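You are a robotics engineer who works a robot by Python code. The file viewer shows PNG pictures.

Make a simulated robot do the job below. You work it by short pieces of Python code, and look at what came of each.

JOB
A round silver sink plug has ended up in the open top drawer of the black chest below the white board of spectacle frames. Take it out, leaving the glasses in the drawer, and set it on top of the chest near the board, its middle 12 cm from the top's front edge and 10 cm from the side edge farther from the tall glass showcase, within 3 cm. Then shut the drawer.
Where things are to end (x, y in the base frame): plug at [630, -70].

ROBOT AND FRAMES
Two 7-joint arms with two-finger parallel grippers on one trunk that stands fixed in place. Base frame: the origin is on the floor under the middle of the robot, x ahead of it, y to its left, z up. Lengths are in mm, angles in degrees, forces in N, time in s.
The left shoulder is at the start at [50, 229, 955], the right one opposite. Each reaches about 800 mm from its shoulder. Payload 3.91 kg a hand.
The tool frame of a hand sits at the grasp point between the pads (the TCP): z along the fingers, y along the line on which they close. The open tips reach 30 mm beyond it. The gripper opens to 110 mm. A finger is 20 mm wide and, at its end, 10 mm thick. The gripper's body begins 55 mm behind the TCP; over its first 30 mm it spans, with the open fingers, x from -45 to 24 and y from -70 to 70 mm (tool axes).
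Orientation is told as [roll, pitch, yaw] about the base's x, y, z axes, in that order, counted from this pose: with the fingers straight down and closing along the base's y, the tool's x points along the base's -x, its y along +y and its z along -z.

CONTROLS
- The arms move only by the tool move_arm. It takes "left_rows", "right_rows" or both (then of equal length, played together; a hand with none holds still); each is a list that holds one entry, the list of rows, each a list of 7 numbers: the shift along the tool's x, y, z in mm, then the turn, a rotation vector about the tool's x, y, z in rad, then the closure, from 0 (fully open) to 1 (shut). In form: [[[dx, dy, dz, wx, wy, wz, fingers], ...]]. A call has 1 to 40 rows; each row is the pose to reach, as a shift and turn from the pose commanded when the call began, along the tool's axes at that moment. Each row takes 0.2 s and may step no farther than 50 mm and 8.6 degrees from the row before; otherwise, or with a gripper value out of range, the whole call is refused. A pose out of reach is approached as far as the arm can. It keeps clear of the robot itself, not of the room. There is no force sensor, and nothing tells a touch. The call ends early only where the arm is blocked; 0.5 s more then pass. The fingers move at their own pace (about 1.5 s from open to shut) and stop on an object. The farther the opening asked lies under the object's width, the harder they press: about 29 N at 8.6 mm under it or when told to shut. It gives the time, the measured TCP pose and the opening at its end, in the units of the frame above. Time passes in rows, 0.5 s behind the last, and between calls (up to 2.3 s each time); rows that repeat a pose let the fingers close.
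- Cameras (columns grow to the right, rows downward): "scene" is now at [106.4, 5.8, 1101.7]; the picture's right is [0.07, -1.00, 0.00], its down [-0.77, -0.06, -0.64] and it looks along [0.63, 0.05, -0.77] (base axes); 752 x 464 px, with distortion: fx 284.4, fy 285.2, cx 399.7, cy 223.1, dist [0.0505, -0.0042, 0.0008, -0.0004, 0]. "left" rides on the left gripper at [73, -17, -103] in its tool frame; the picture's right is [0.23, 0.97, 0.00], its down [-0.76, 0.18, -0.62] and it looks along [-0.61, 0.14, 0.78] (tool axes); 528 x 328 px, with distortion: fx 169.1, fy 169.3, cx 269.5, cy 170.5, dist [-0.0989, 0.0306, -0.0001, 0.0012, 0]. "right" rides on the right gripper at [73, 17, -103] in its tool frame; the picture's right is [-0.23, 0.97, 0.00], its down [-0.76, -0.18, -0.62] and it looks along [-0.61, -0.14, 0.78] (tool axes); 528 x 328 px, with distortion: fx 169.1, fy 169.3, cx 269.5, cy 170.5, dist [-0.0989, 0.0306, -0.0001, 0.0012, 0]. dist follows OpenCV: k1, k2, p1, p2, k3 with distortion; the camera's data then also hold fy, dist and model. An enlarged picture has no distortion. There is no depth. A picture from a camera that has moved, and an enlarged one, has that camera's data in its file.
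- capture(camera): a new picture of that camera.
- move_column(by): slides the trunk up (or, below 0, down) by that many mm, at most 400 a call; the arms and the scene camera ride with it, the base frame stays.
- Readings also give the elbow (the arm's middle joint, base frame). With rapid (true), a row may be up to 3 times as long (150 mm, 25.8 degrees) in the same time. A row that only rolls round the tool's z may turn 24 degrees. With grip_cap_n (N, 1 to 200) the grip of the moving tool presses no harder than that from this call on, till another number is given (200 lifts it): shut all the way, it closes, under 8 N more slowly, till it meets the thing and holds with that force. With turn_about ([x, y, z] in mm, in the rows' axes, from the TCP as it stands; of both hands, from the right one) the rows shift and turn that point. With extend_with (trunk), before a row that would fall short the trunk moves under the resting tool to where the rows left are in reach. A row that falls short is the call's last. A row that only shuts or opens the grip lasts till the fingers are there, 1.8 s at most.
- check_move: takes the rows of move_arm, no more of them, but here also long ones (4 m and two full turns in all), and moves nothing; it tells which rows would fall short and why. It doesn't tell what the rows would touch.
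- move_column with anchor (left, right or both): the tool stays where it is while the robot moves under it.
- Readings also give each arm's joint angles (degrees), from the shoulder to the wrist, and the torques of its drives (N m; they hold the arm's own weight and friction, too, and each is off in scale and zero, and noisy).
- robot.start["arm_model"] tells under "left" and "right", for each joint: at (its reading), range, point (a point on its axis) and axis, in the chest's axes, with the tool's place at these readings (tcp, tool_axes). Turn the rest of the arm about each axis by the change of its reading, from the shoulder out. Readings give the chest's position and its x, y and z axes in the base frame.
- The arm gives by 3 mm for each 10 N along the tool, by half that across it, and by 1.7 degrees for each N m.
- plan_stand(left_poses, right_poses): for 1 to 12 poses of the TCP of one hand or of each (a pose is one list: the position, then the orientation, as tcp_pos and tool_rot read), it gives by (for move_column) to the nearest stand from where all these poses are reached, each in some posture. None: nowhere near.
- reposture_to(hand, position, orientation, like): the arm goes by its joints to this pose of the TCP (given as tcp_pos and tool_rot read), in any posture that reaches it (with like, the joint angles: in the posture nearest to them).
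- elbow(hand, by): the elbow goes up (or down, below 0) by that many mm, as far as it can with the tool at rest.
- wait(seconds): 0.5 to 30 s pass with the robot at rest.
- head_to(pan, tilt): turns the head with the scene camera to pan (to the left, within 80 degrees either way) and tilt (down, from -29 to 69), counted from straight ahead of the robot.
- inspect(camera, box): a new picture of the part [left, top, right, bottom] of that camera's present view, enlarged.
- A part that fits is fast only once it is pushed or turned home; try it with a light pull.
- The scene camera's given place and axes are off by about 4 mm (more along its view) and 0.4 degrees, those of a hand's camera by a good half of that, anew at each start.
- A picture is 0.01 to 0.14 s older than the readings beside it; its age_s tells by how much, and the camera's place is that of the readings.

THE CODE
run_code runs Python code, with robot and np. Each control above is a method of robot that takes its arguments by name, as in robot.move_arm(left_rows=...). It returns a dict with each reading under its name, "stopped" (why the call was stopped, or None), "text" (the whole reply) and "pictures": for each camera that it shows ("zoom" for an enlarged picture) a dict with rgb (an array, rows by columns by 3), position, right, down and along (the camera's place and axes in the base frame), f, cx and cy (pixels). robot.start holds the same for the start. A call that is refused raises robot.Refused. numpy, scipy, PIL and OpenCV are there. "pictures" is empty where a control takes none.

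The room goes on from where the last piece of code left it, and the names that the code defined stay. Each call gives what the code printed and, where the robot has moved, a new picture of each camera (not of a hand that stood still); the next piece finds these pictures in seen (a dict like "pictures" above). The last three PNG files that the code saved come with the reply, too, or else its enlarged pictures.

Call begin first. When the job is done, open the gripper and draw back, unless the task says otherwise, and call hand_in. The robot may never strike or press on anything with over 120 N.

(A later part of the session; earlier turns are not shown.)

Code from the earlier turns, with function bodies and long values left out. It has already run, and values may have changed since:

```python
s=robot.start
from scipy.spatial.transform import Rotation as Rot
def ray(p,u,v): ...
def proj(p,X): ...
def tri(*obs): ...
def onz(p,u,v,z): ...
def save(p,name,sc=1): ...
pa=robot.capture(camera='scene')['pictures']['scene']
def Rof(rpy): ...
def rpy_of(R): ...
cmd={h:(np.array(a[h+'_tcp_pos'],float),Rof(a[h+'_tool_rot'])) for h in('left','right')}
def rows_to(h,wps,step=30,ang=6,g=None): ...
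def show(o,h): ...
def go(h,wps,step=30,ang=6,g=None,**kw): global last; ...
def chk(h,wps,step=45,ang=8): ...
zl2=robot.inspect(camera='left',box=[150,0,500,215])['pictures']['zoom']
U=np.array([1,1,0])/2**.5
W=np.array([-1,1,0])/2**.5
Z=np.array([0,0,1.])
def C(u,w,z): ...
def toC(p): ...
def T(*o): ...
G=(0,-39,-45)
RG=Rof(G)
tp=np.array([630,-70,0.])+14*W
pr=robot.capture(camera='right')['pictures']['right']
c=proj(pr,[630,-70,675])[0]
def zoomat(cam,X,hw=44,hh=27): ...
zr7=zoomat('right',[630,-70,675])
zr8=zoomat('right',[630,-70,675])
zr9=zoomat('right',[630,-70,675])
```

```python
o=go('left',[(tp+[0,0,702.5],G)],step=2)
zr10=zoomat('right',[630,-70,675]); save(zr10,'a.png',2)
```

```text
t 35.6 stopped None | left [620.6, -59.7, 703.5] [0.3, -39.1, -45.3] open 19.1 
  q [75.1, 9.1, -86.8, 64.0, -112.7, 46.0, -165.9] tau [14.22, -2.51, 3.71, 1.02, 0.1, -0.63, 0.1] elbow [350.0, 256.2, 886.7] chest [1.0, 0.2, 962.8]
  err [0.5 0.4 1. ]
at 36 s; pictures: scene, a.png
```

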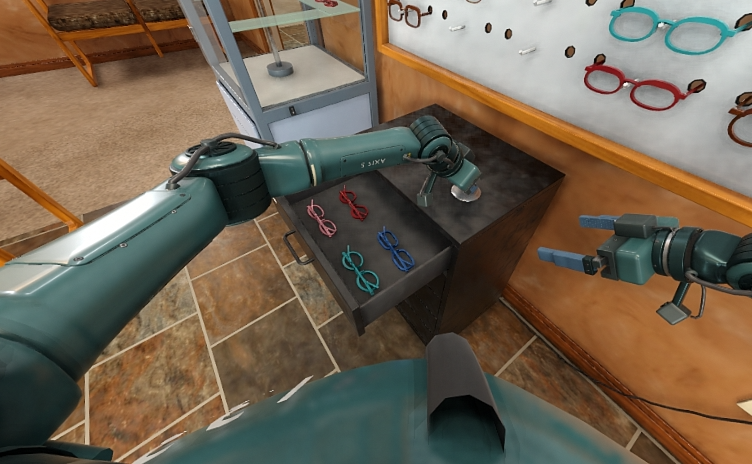

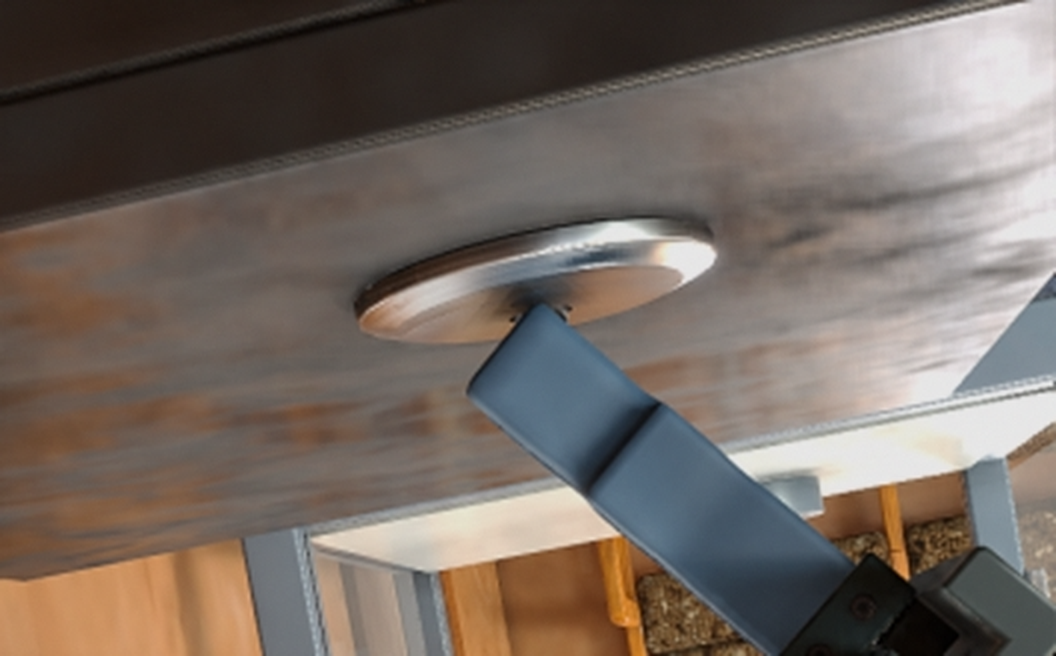

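```python
o=go('left',[(cmd['left'][0],G)],g=0.55)
o=robot.wait(seconds=0.5); show(o,'left')
zr11=zoomat('right',[630,-70,675]); save(zr11,'a.png',1.5)
o=go('left',[(cmd['left'][0]-RG[:,2]*25+[0,0,8],G),(C(110,0,800),G)],step=12)
zs8=zoomat('scene',[600,-70,665],90,75); save(zs8,'b.png',1.4)
```

```text
t 36.3 stopped None | left [620.5, -58.7, 702.4] [0.3, -39.1, -45.3] open 49.2 
  q [75.0, 9.1, -86.8, 64.0, -112.8, 45.9, -165.9] tau [15.45, -1.88, 4.24, 1.22, -0.06, -0.59, 0.14] elbow [351.0, 257.8, 881.7] chest [1.2, 0.1, 962.8]
  err [ 0.4  1.4 -0.1]
t 36.8 stopped None | left [620.5, -58.8, 702.6] [0.3, -39.1, -45.3] open 49.2 
  q [75.0, 9.1, -86.8, 64.0, -112.8, 45.9, -165.9] tau [15.47, -1.52, 4.09, 1.22, -0.06, -0.6, 0.13] elbow [351.0, 257.8, 881.7] chest [1.2, 0.1, 962.8]
t 39.8 stopped None | left [552.0, 18.5, 798.6] [0.3, -39.2, -45.4] open 49.2 
  q [82.8, 30.3, -83.7, 96.7, -111.7, 57.0, -154.9] tau [13.8, -1.0, 5.24, 0.06, -0.09, -0.51, 0.09] elbow [328.8, 367.0, 933.5] chest [1.2, 0.1, 962.8]
  err [ 0.2  0.7 -1.4]
at 40 s; pictures: scene, left, a.png, b.png
```

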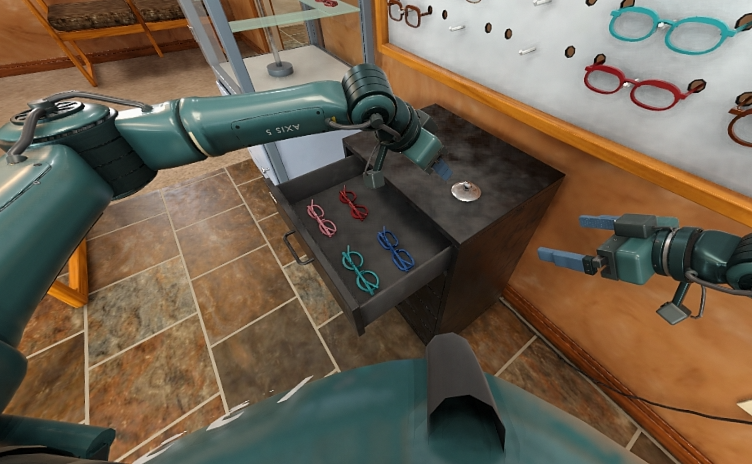

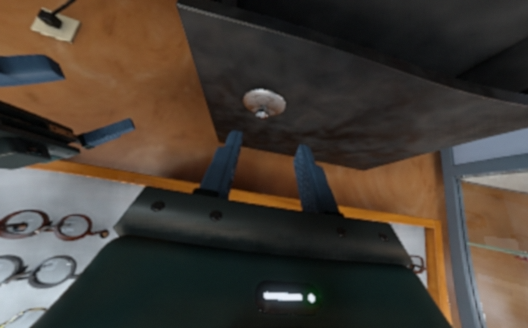

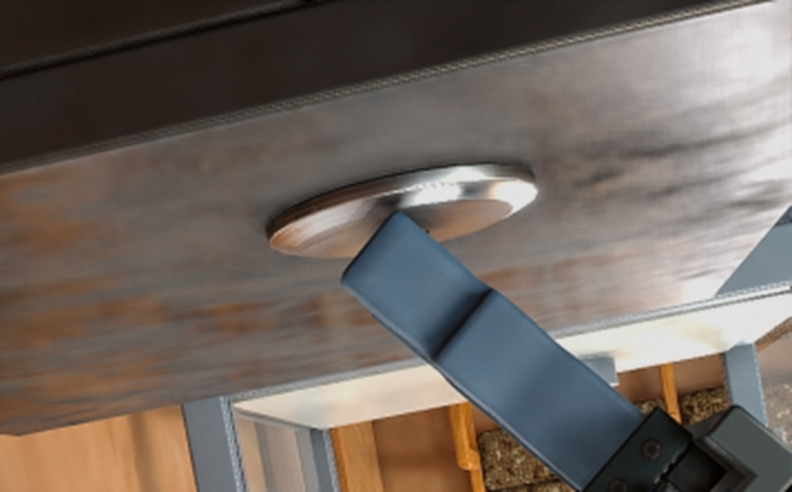

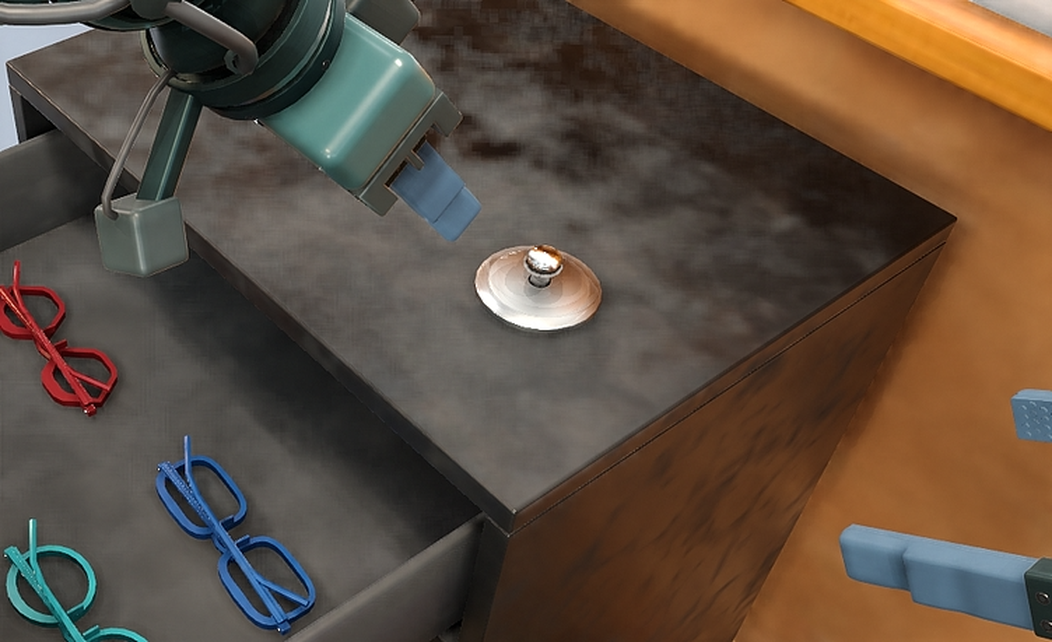

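```python
zl12=zoomat('left',[630,-70,680]); zr12=zoomat('right',[630,-70,675]); save(zl12,'a.png',1); save(zr12,'b.png',1)
k=1.4
FN=onz(zs8,513/k,513/k,664);BN=onz(zs8,957/k,218/k,664);FF=onz(zs8,8/k,63/k,664);P=onz(zs8,538/k,288/k,669)
uu=(FF-FN)/np.linalg.norm(FF-FN); ww=(BN-FN)/np.linalg.norm(BN-FN)
print(FN,BN,FF,P,'from side',(P-FN)@uu,'from front',(P-FN)@ww, uu,ww)
ps=robot.capture(camera='scene')['pictures']['scene']
print('chair foot',onz(ps,83,305,0),'showcase',onz(ps,262,172,0), 'chair',tri((pa,148,412),(s['pictures']['scene'],57,309)))
for GP in [(0,-50,-45),(0,-45,-35)]:
    chk('left',[(C(240,300,800),GP),(C(240,300,634),GP),(C(240,25,634),GP)])
```

```text
[471.3 -59.9 664. ] [ 725.8 -316.2  664. ] [810.5 274.9 664. ] [624.8 -73.  669. ] from side 100.04470710281176 from front 117.45341706049594 [0.71170774 0.70247569 0.        ] [ 0.70461064 -0.70959414  0.        ]
chair foot [ 492.7 1347.2    0. ] showcase [1407.8 1052.5    0. ] chair (array([ 515. , 1439.1,  -71.8]), [0.9, 0.9])
left hand would fall short: row 6, 7, 8, 9, 10, 11, 12, 13, 14 (row 6: joint 7 at its end (1 is at the shoulder); short by 32.0 mm and 1.0 degrees; another posture of the arm reaches the last pose; with extend_with the robot looks for a place from which the rows are in reach)
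left hand would fall short: row 7, 8, 9, 10, 11 (row 7: joint 7 at its end (1 is at the shoulder); short by 12.0 mm and 0.0 degrees; another posture of the arm reaches the last pose; with extend_with the robot looks for a place from which the rows are in reach)
at 40 s; pictures: scene, a.png, b.png
```

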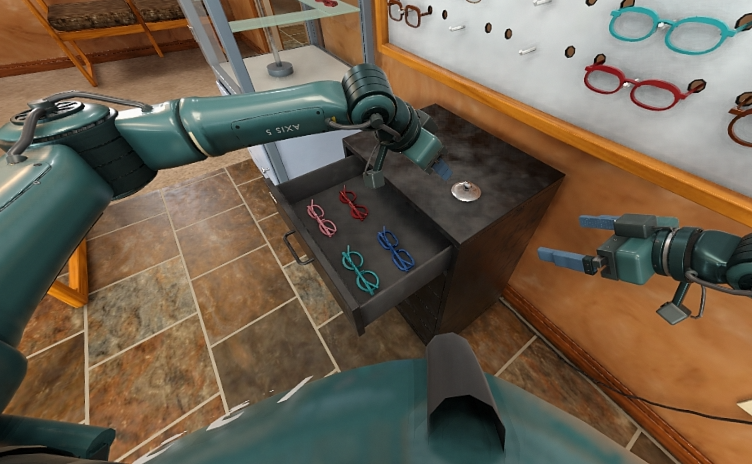

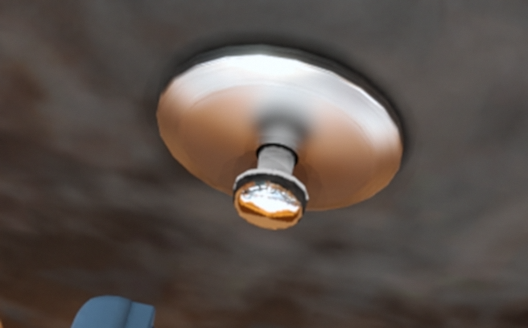

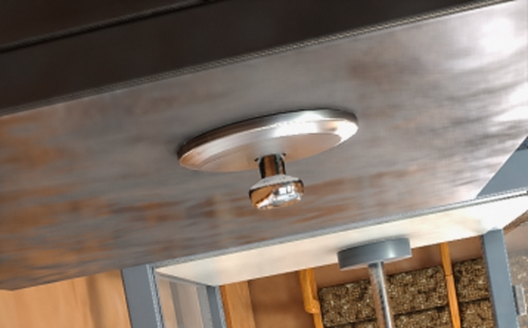

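```python
print('knob',T((zl12,270,199),(zr12,276,192)))
RP=Rof((0,-50,-45))@Rot.from_rotvec([0,0,-np.pi/2]).as_matrix(); print(rpy_of(RP), 'cam',(RP@[73,-17,-103])@np.array([U,W,Z]).T)
chk('left',[(C(240,300,800),RP),(C(240,300,634),RP),(C(240,25,634),RP)])
```

```text
knob (array([631.2, -68.3, 685.3]), array([ 105.3, -117. ,  685.3]), [2.5, 2.5])
[-5.00000000e+01 -1.27222187e-14  4.50000000e+01] cam [-73.          67.97518828  79.22987933]
every row is in reach
at 40 s; pictures: scene
```

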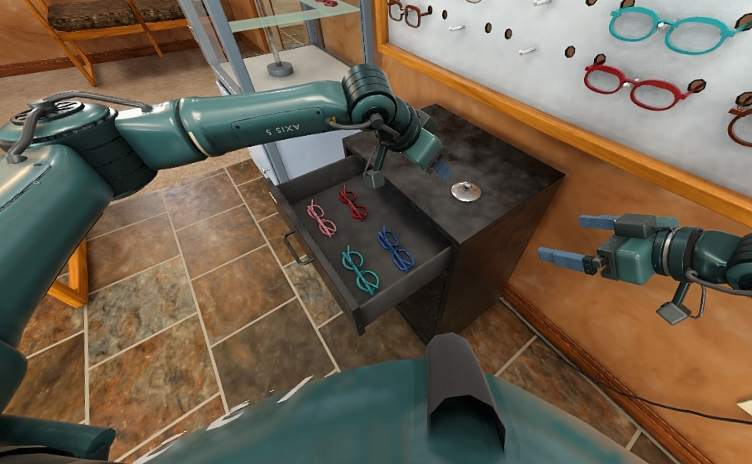

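```python
o=go('left',[(C(240,300,800),RP),(C(240,300,680),RP)],step=20,ang=5,g=1.0)
zs9=zoomat('scene',C(240,260,620),70,55); save(zs9,'a.png',1.2)
zl13=zoomat('left',C(240,260,620),100,70); save(zl13,'b.png',2)
```

```text
t 45.2 stopped None | left [430.9, 322.4, 680.0] [-49.9, 0.0, 45.0] open 0.0 
  q [50.9, 86.1, -79.8, 112.0, -65.1, 19.8, -137.8] tau [6.13, 5.49, 4.33, 0.71, 0.29, -0.43, 0.1] elbow [86.2, 535.4, 933.6] chest [-0.1, -0.3, 957.9]
  err [-0.7  0.6  0. ]
at 45 s; pictures: scene, left, a.png, b.png
```

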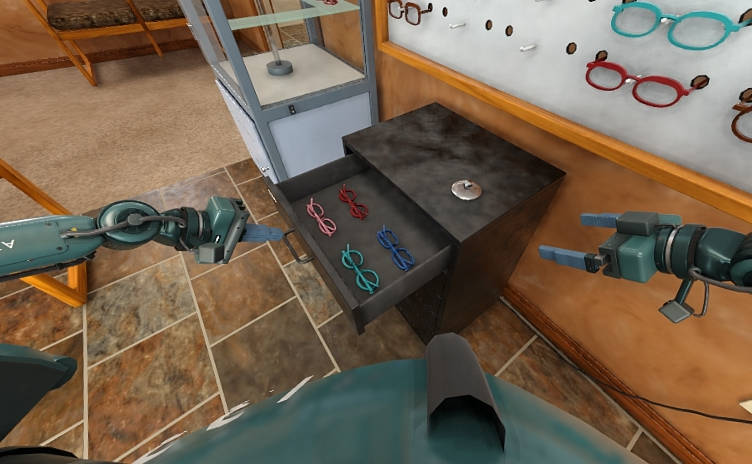

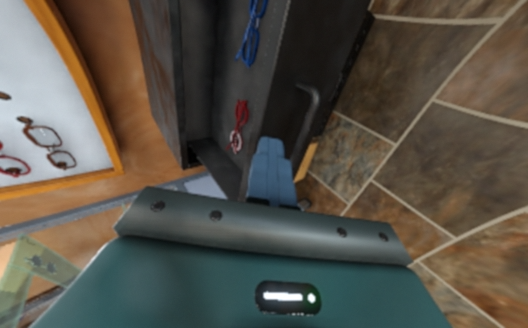

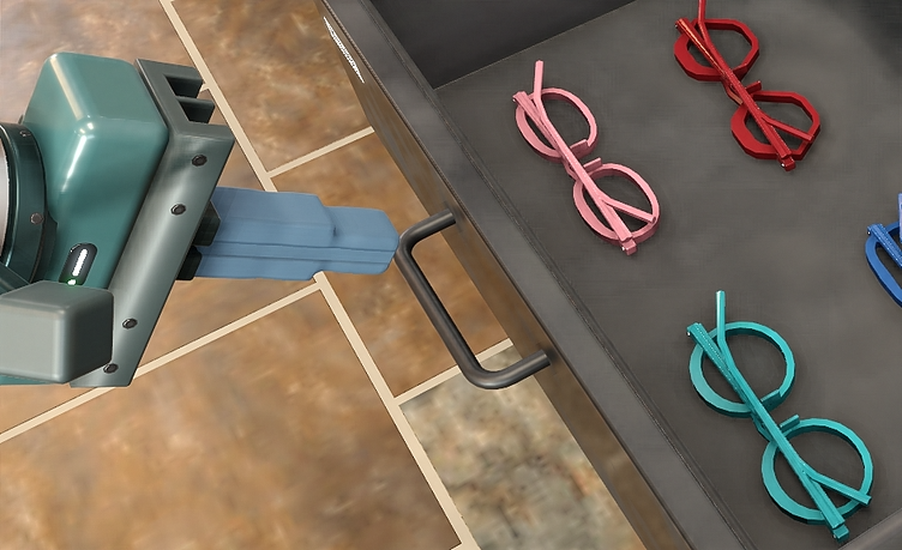

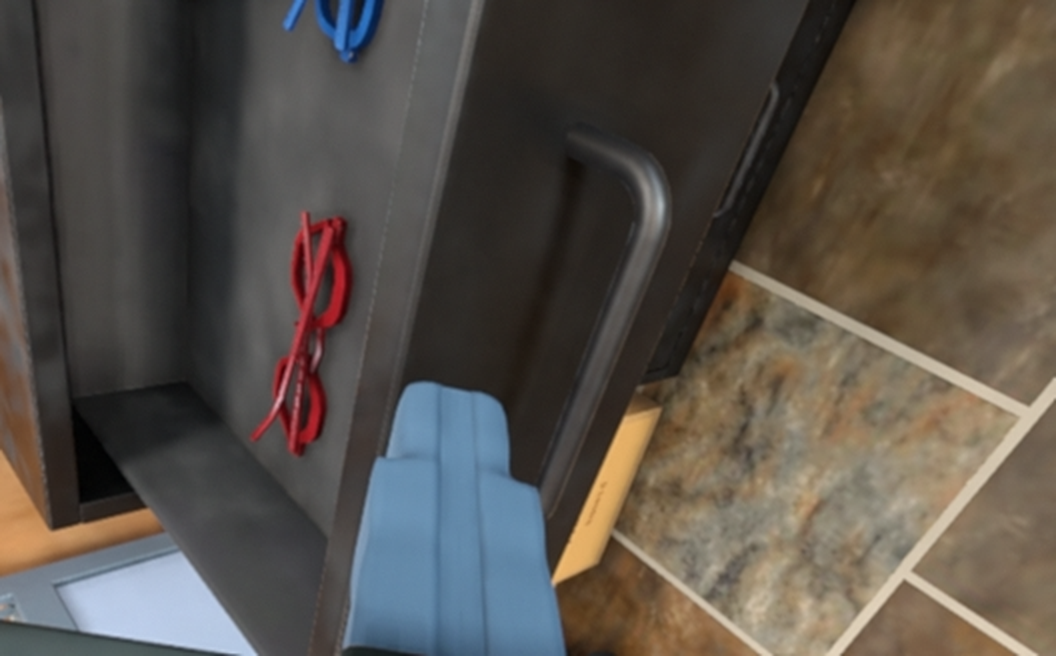

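```python
print('foot',T((zl13,290,72.5),(zs9,546/1.2,358/1.2)),T((zl13,290,72.5),(zl2,238,33)))
print('bend',T((zl13,325,95),(zs9,485/1.2,380/1.2)))
for z in (638,642,646): print(z,[toC(onz(zl13,u/2,v/2,z)) for u,v in[(474,5),(408,340),(430,5),(362,360)]])
o=go('left',[(C(243,285,650),RP),(C(243,281,637),RP)],step=8)
zs10=zoomat('scene',C(240,260,620),60,45); save(zs10,'a.png',1.2)
zl14=zoomat('left',C(240,260,620),100,70); save(zl14,'b.png',1.6)
```

```text
foot (array([444.7, 249.4, 593.4]), array([198.1, 239.5, 593.4]), [2.0, 2.0]) (array([445.9, 248.3, 593.8]), array([198.1, 237.9, 593.8]), [1.2, 1.2])
bend (array([427.3, 269.4, 597.3]), array([199.9, 265.9, 597.3]), [1.9, 1.9])
638 [array([176.4, 237. , 638. ]), array([246.9, 238.9, 638. ]), array([178.9, 224. , 638. ]), array([261.1, 222.5, 638. ])]
642 [array([176.1, 241.4, 642. ]), array([244.4, 243.1, 642. ]), array([178.5, 228.7, 642. ]), array([258. , 227.3, 642. ])]
646 [array([175.8, 245.6, 646. ]), array([241.7, 247.3, 646. ]), array([178.2, 233.5, 646. ]), array([254.9, 232.1, 646. ])]
t 46.9 stopped None | left [447.5, 311.5, 636.4] [-50.0, -0.1, 44.9] open 0.0 
  q [51.0, 79.0, -84.5, 105.4, -63.3, 16.0, -142.2] tau [7.19, 5.04, 3.83, 1.51, 0.15, -0.56, 0.18] elbow [114.7, 531.4, 911.1] chest [0.1, 0.7, 959.4]
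  err [ 0.4  1.  -0.6]
at 47 s; pictures: scene, left, a.png, b.png
```

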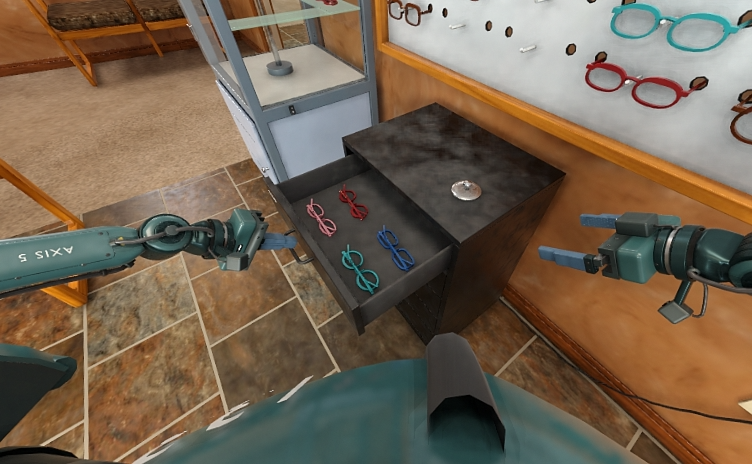

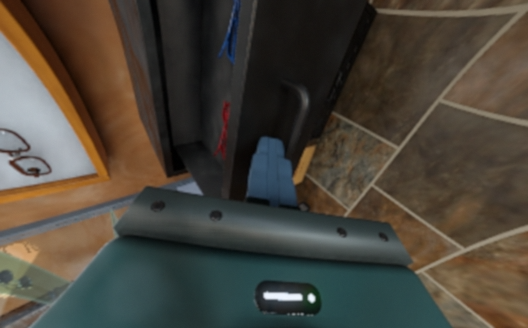

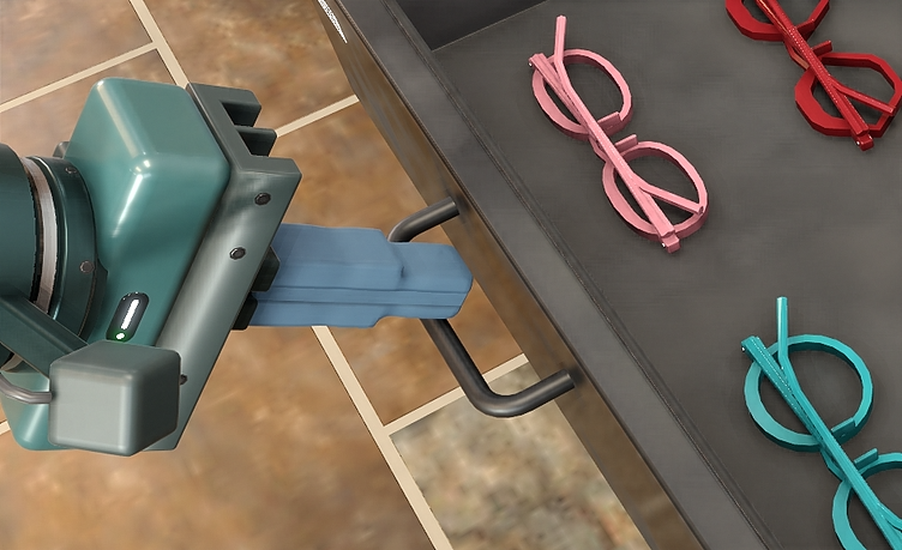

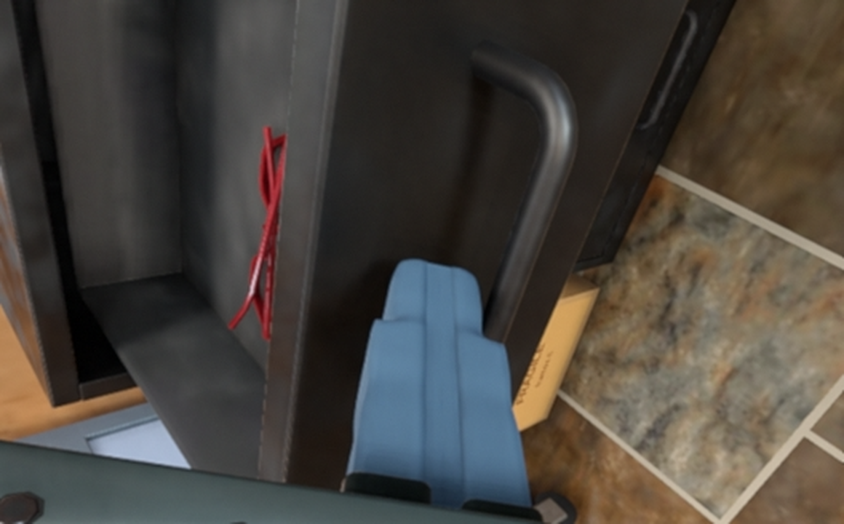

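```python
o=go('left',[(C(243,260,637),RP)],step=3.5)
o=go('left',[(C(243,150,637),RP)],step=7)
zs11=zoomat('scene',C(240,100,620),100,80); save(zs11,'a.png',1.2)
```

```text
t 48.9 stopped None | left [460.1, 298.5, 635.8] [-49.7, -0.1, 45.2] open 0.0 
  q [54.1, 76.1, -86.6, 104.4, -70.8, 16.1, -133.8] tau [8.75, 2.29, 4.68, 2.23, 0.22, -0.94, 0.18] elbow [130.3, 524.7, 906.3] chest [-0.2, 0.8, 959.4]
  err [-1.9  2.8 -1.2]
t 52.4 stopped None | left [540.5, 221.0, 636.8] [-49.9, -0.1, 45.1] open 0.0 
  q [63.9, 57.9, -92.1, 93.6, -92.1, 17.9, -107.2] tau [11.32, 0.19, 4.78, 0.99, 0.01, -0.93, 0.18] elbow [216.3, 483.1, 878.6] chest [0.9, 0.1, 961.8]
  err [ 0.7  3.1 -0.2]
at 52 s; pictures: scene, left, a.png
```

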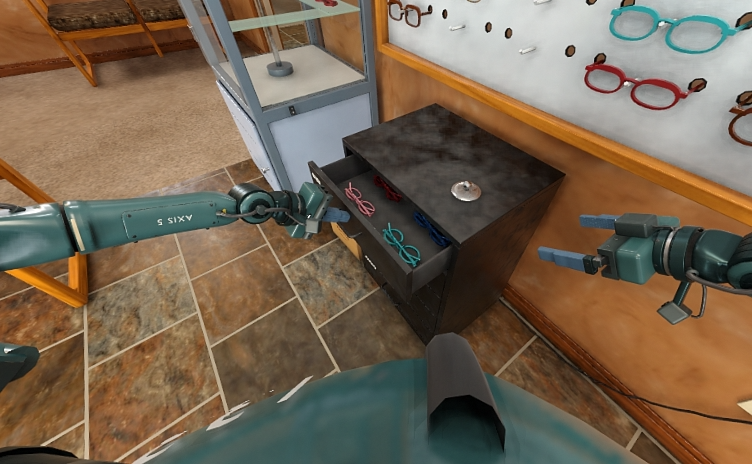

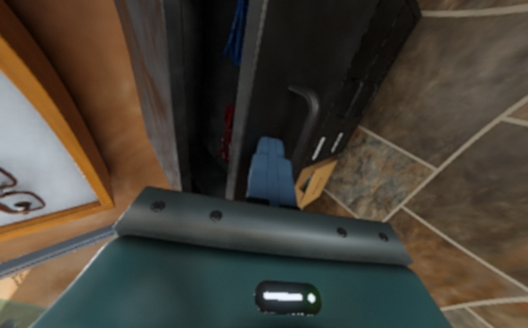

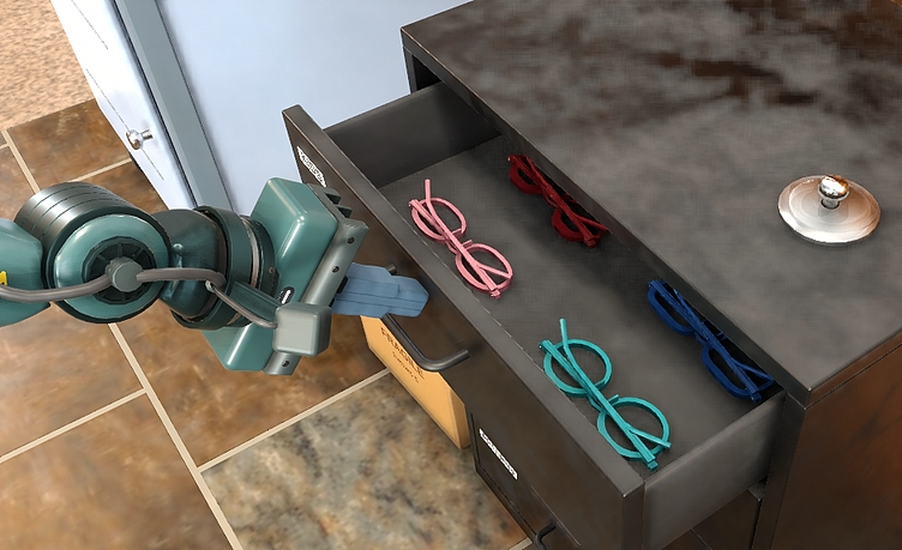

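```python
o=go('left',[(C(243,48,637),RP)],step=7)
print(toC(o['left_tcp_pos']))
zs12=zoomat('scene',C(20,10,640),40,32); save(zs12,'a.png',1.2)
zl15=zoomat('left',C(200,10,630),100,70); save(zl15,'b.png',1.6)
```

```text
t 55.8 stopped None | left [611.4, 147.0, 636.7] [-49.7, 0.1, 45.0] open 0.0 
  q [66.4, 40.2, -90.2, 77.1, -93.0, 21.9, -104.5] tau [14.05, -0.7, 4.94, 1.12, 0.06, -1.12, 0.15] elbow [277.1, 414.7, 861.0] chest [1.1, 0.0, 961.7]
  err [-0.5  1.2 -0.3]
[243.5  49.2 636.7]
at 56 s; pictures: scene, left, a.png, b.png
```

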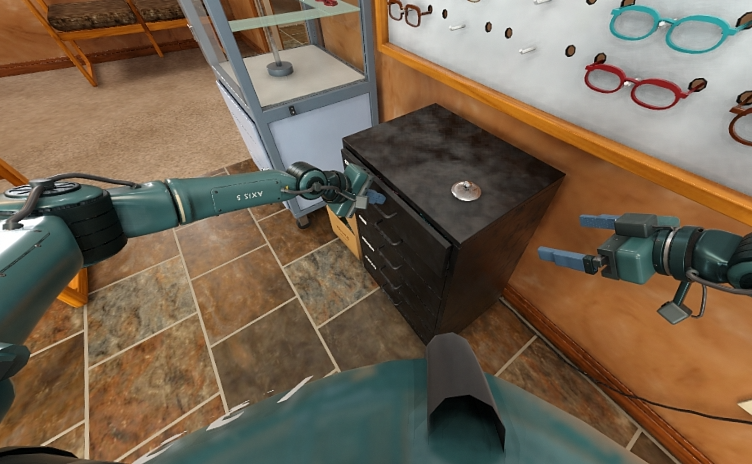

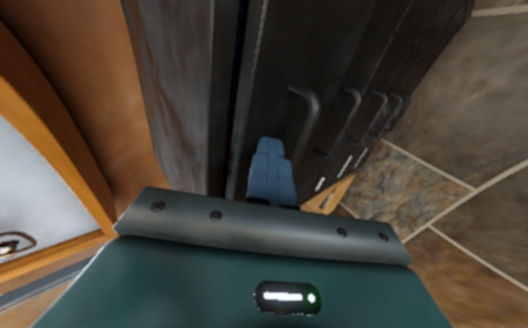

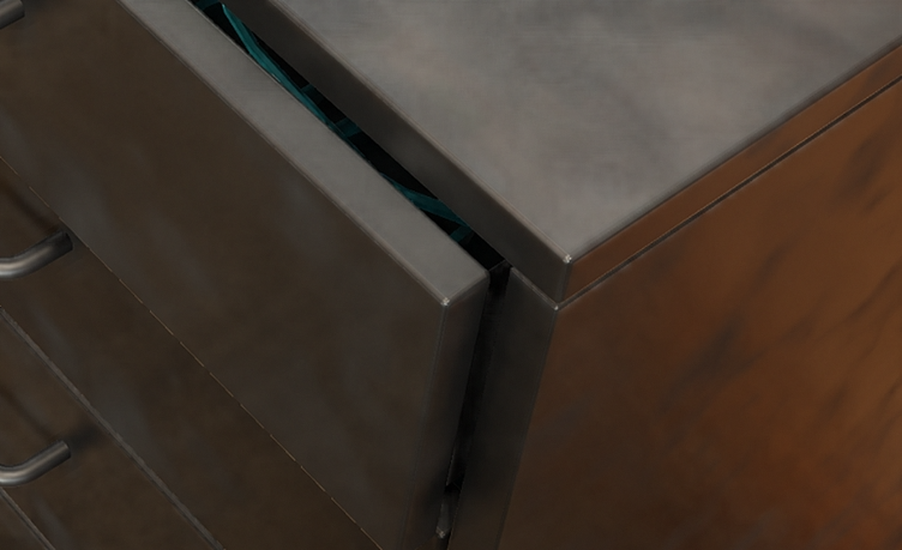

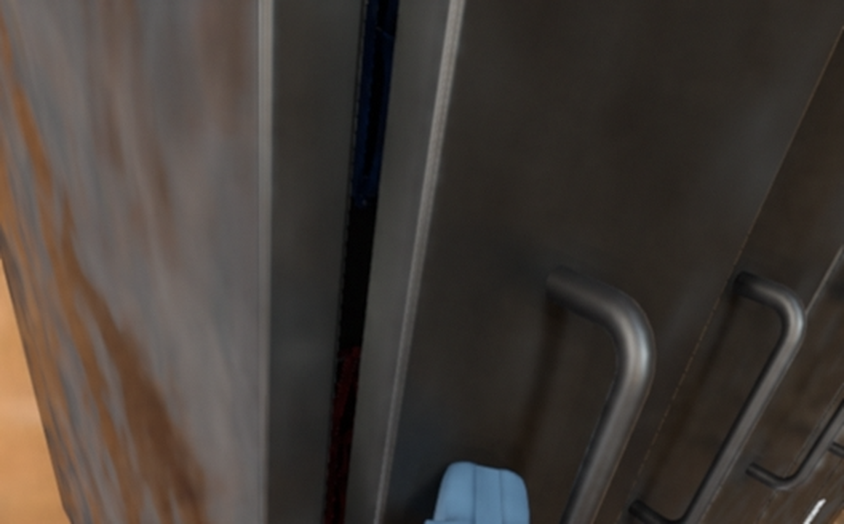

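```python
a1=toC(onz(zs12,444/1.2,302/1.2,642)); a2=toC(onz(zs12,557/1.2,308/1.2,646)); a3=toC(onz(zs12,568/1.2,259/1.2,664))
print(a1,a2,a3, toC(onz(zs12,488/1.2,273/1.2,642)))
o=go('left',[(C(243,29,637),RP)],step=3)
print(toC(o['left_tcp_pos']))
zs13=zoomat('scene',C(20,10,640),40,32); save(zs13,'a.png',1.2)
zl16=zoomat('left',C(200,10,630),100,70); save(zl16,'b.png',1.6)
```

```text
[ 17.1  18.5 642. ] [ -2.2   0.9 646. ] [ -1.7   0.7 664. ] [ 17.   4. 642.]
t 57.4 stopped None | left [624.4, 134.1, 637.0] [-49.7, 0.0, 45.0] open 0.0 
  q [68.0, 37.0, -91.5, 73.5, -90.9, 22.0, -105.3] tau [14.69, -1.67, 5.18, 1.03, 0.15, -1.22, 0.19] elbow [291.5, 401.1, 859.2] chest [-0.9, 0.4, 958.9]
  err [-0.9  1.8  0. ]
[243.6  30.9 637. ]
at 57 s; pictures: scene, left, a.png, b.png
```

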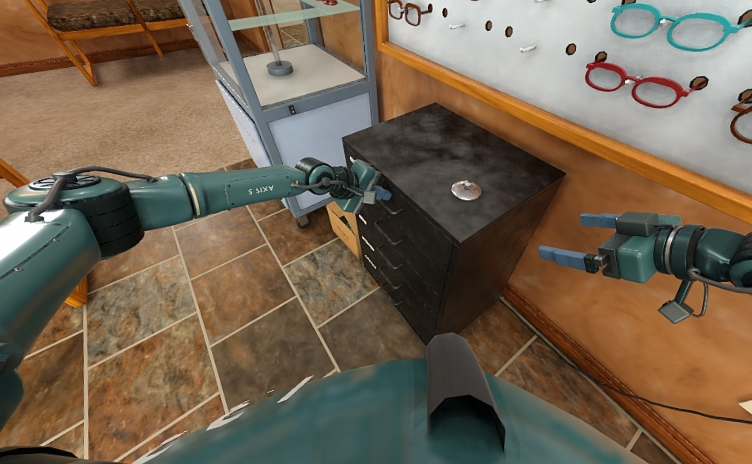

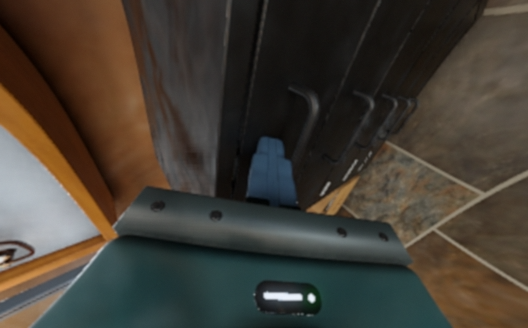

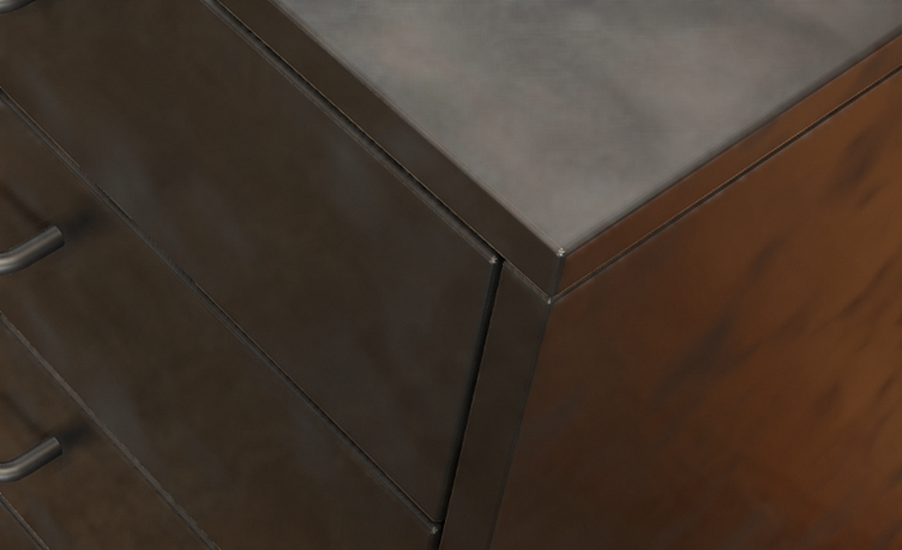

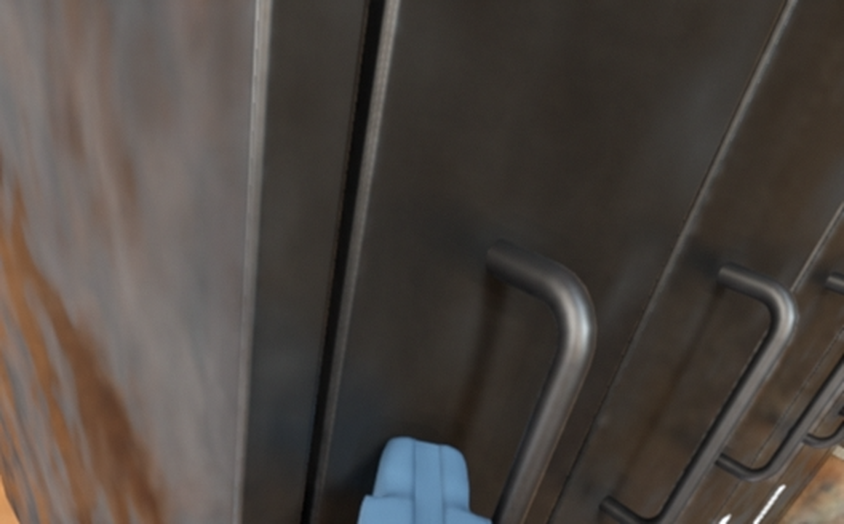

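```python
o=go('left',[(C(243,27.5,637),RP)],step=2)
zs14=zoomat('scene',C(20,10,640),40,32); save(zs14,'a.png',1.0)
o=go('left',[(C(243,70,645),RP),(C(243,200,740),RP),(C(243,260,830),RP)],step=15)
o=go('left',[(cmd['left'][0],RP)],g=0.0,grip_cap_n=200)
o=go('right',[((420,-230,860),(0,-20,25))],step=20,ang=5)
zs15=zoomat('scene',C(20,10,640),40,32); save(zs15,'b.png',1.0)
zs16=zoomat('scene',C(200,-60,560),150,125); save(zs16,'c.png',1.5)
```

```text
t 57.7 stopped None | left [624.4, 134.1, 637.0] [-49.6, 0.0, 45.0] open 0.0 
  q [68.0, 37.0, -91.6, 73.6, -91.1, 22.0, -105.0] tau [14.88, -2.66, 4.99, 1.98, 0.14, -1.35, 0.14] elbow [291.2, 399.9, 860.3] chest [-0.9, 0.5, 958.9]
  err [-2.   2.8  0. ]
t 62.5 stopped None | left [461.7, 297.3, 830.1] [-49.9, 0.1, 45.0] open 0.0 
  q [78.7, 86.0, -79.6, 117.0, -74.9, 41.7, -111.4] tau [6.51, 1.48, 4.72, -0.32, 0.32, -0.65, 0.11] elbow [90.4, 539.0, 956.6] chest [-0.6, 0.3, 958.9]
  err [-0.3  1.6  0.1]
t 64.2 stopped None | left [461.7, 297.4, 830.1] [-49.9, 0.1, 45.0] open 110.1 
  q [78.7, 86.0, -79.6, 116.9, -74.8, 41.7, -111.5] tau [6.99, 1.09, 4.69, -0.13, 0.22, -0.73, 0.13] elbow [90.4, 539.0, 956.6] chest [-0.6, 0.3, 958.9]
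  err [-0.3  1.7  0.1]
t 66.5 stopped None | right [419.6, -229.0, 860.6] [-0.1, -19.8, 25.0] open 110.1 
  q [125.7, 63.2, -115.0, 124.0, -84.1, 71.0, -146.0] tau [10.1, -4.42, 2.79, -2.42, -0.39, -0.17, 0.0] elbow [180.4, -497.4, 1045.3] chest [-1.0, -0.5, 961.2]
  err [-0.4  1.   0.6]
at 66 s; pictures: scene, right, left, a.png, b.png, c.png
```

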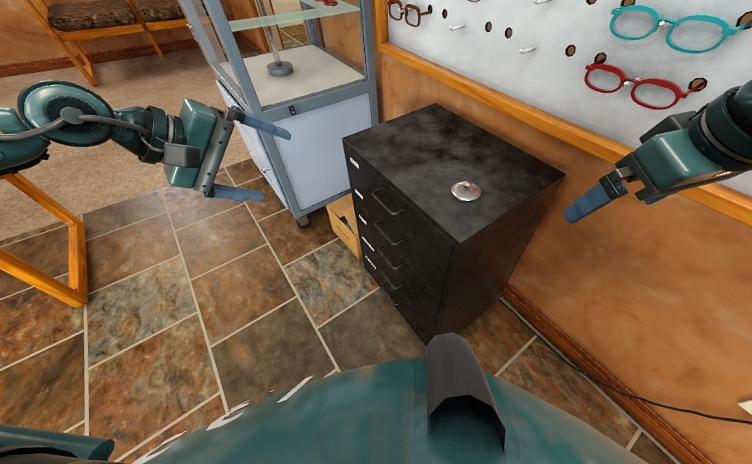

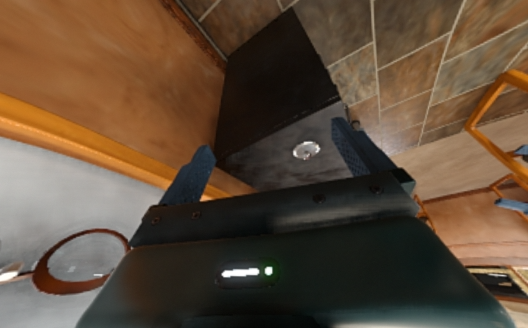

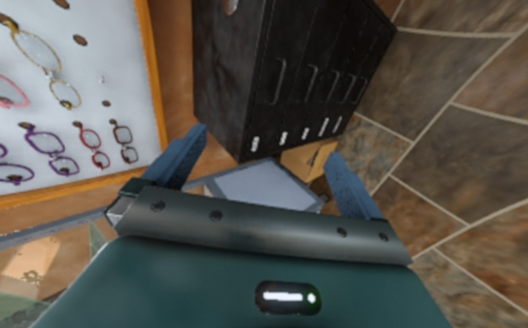

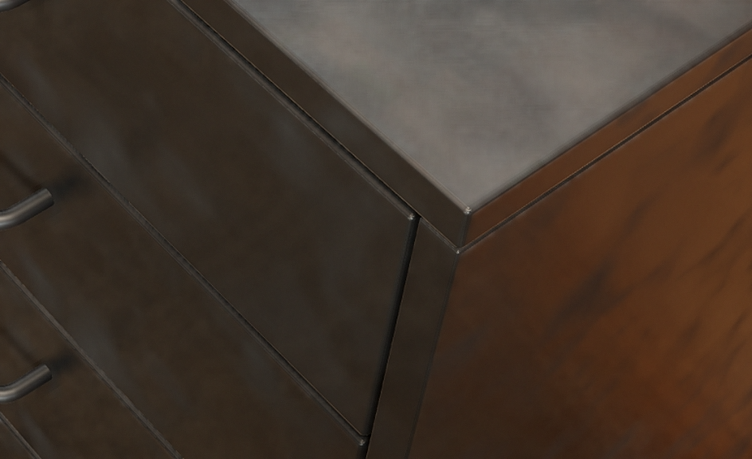

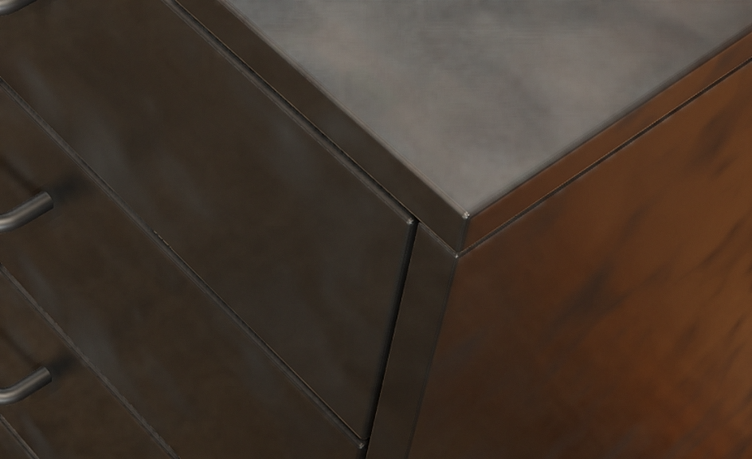

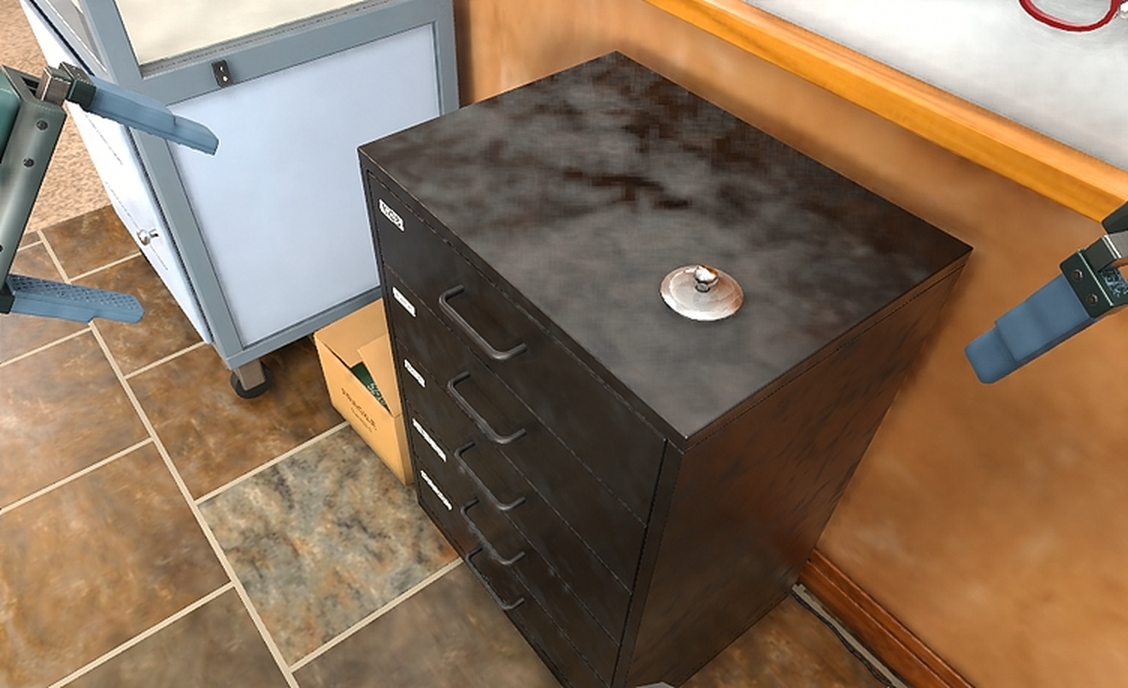

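Request:
hand_in()

```text
Handed in.
```

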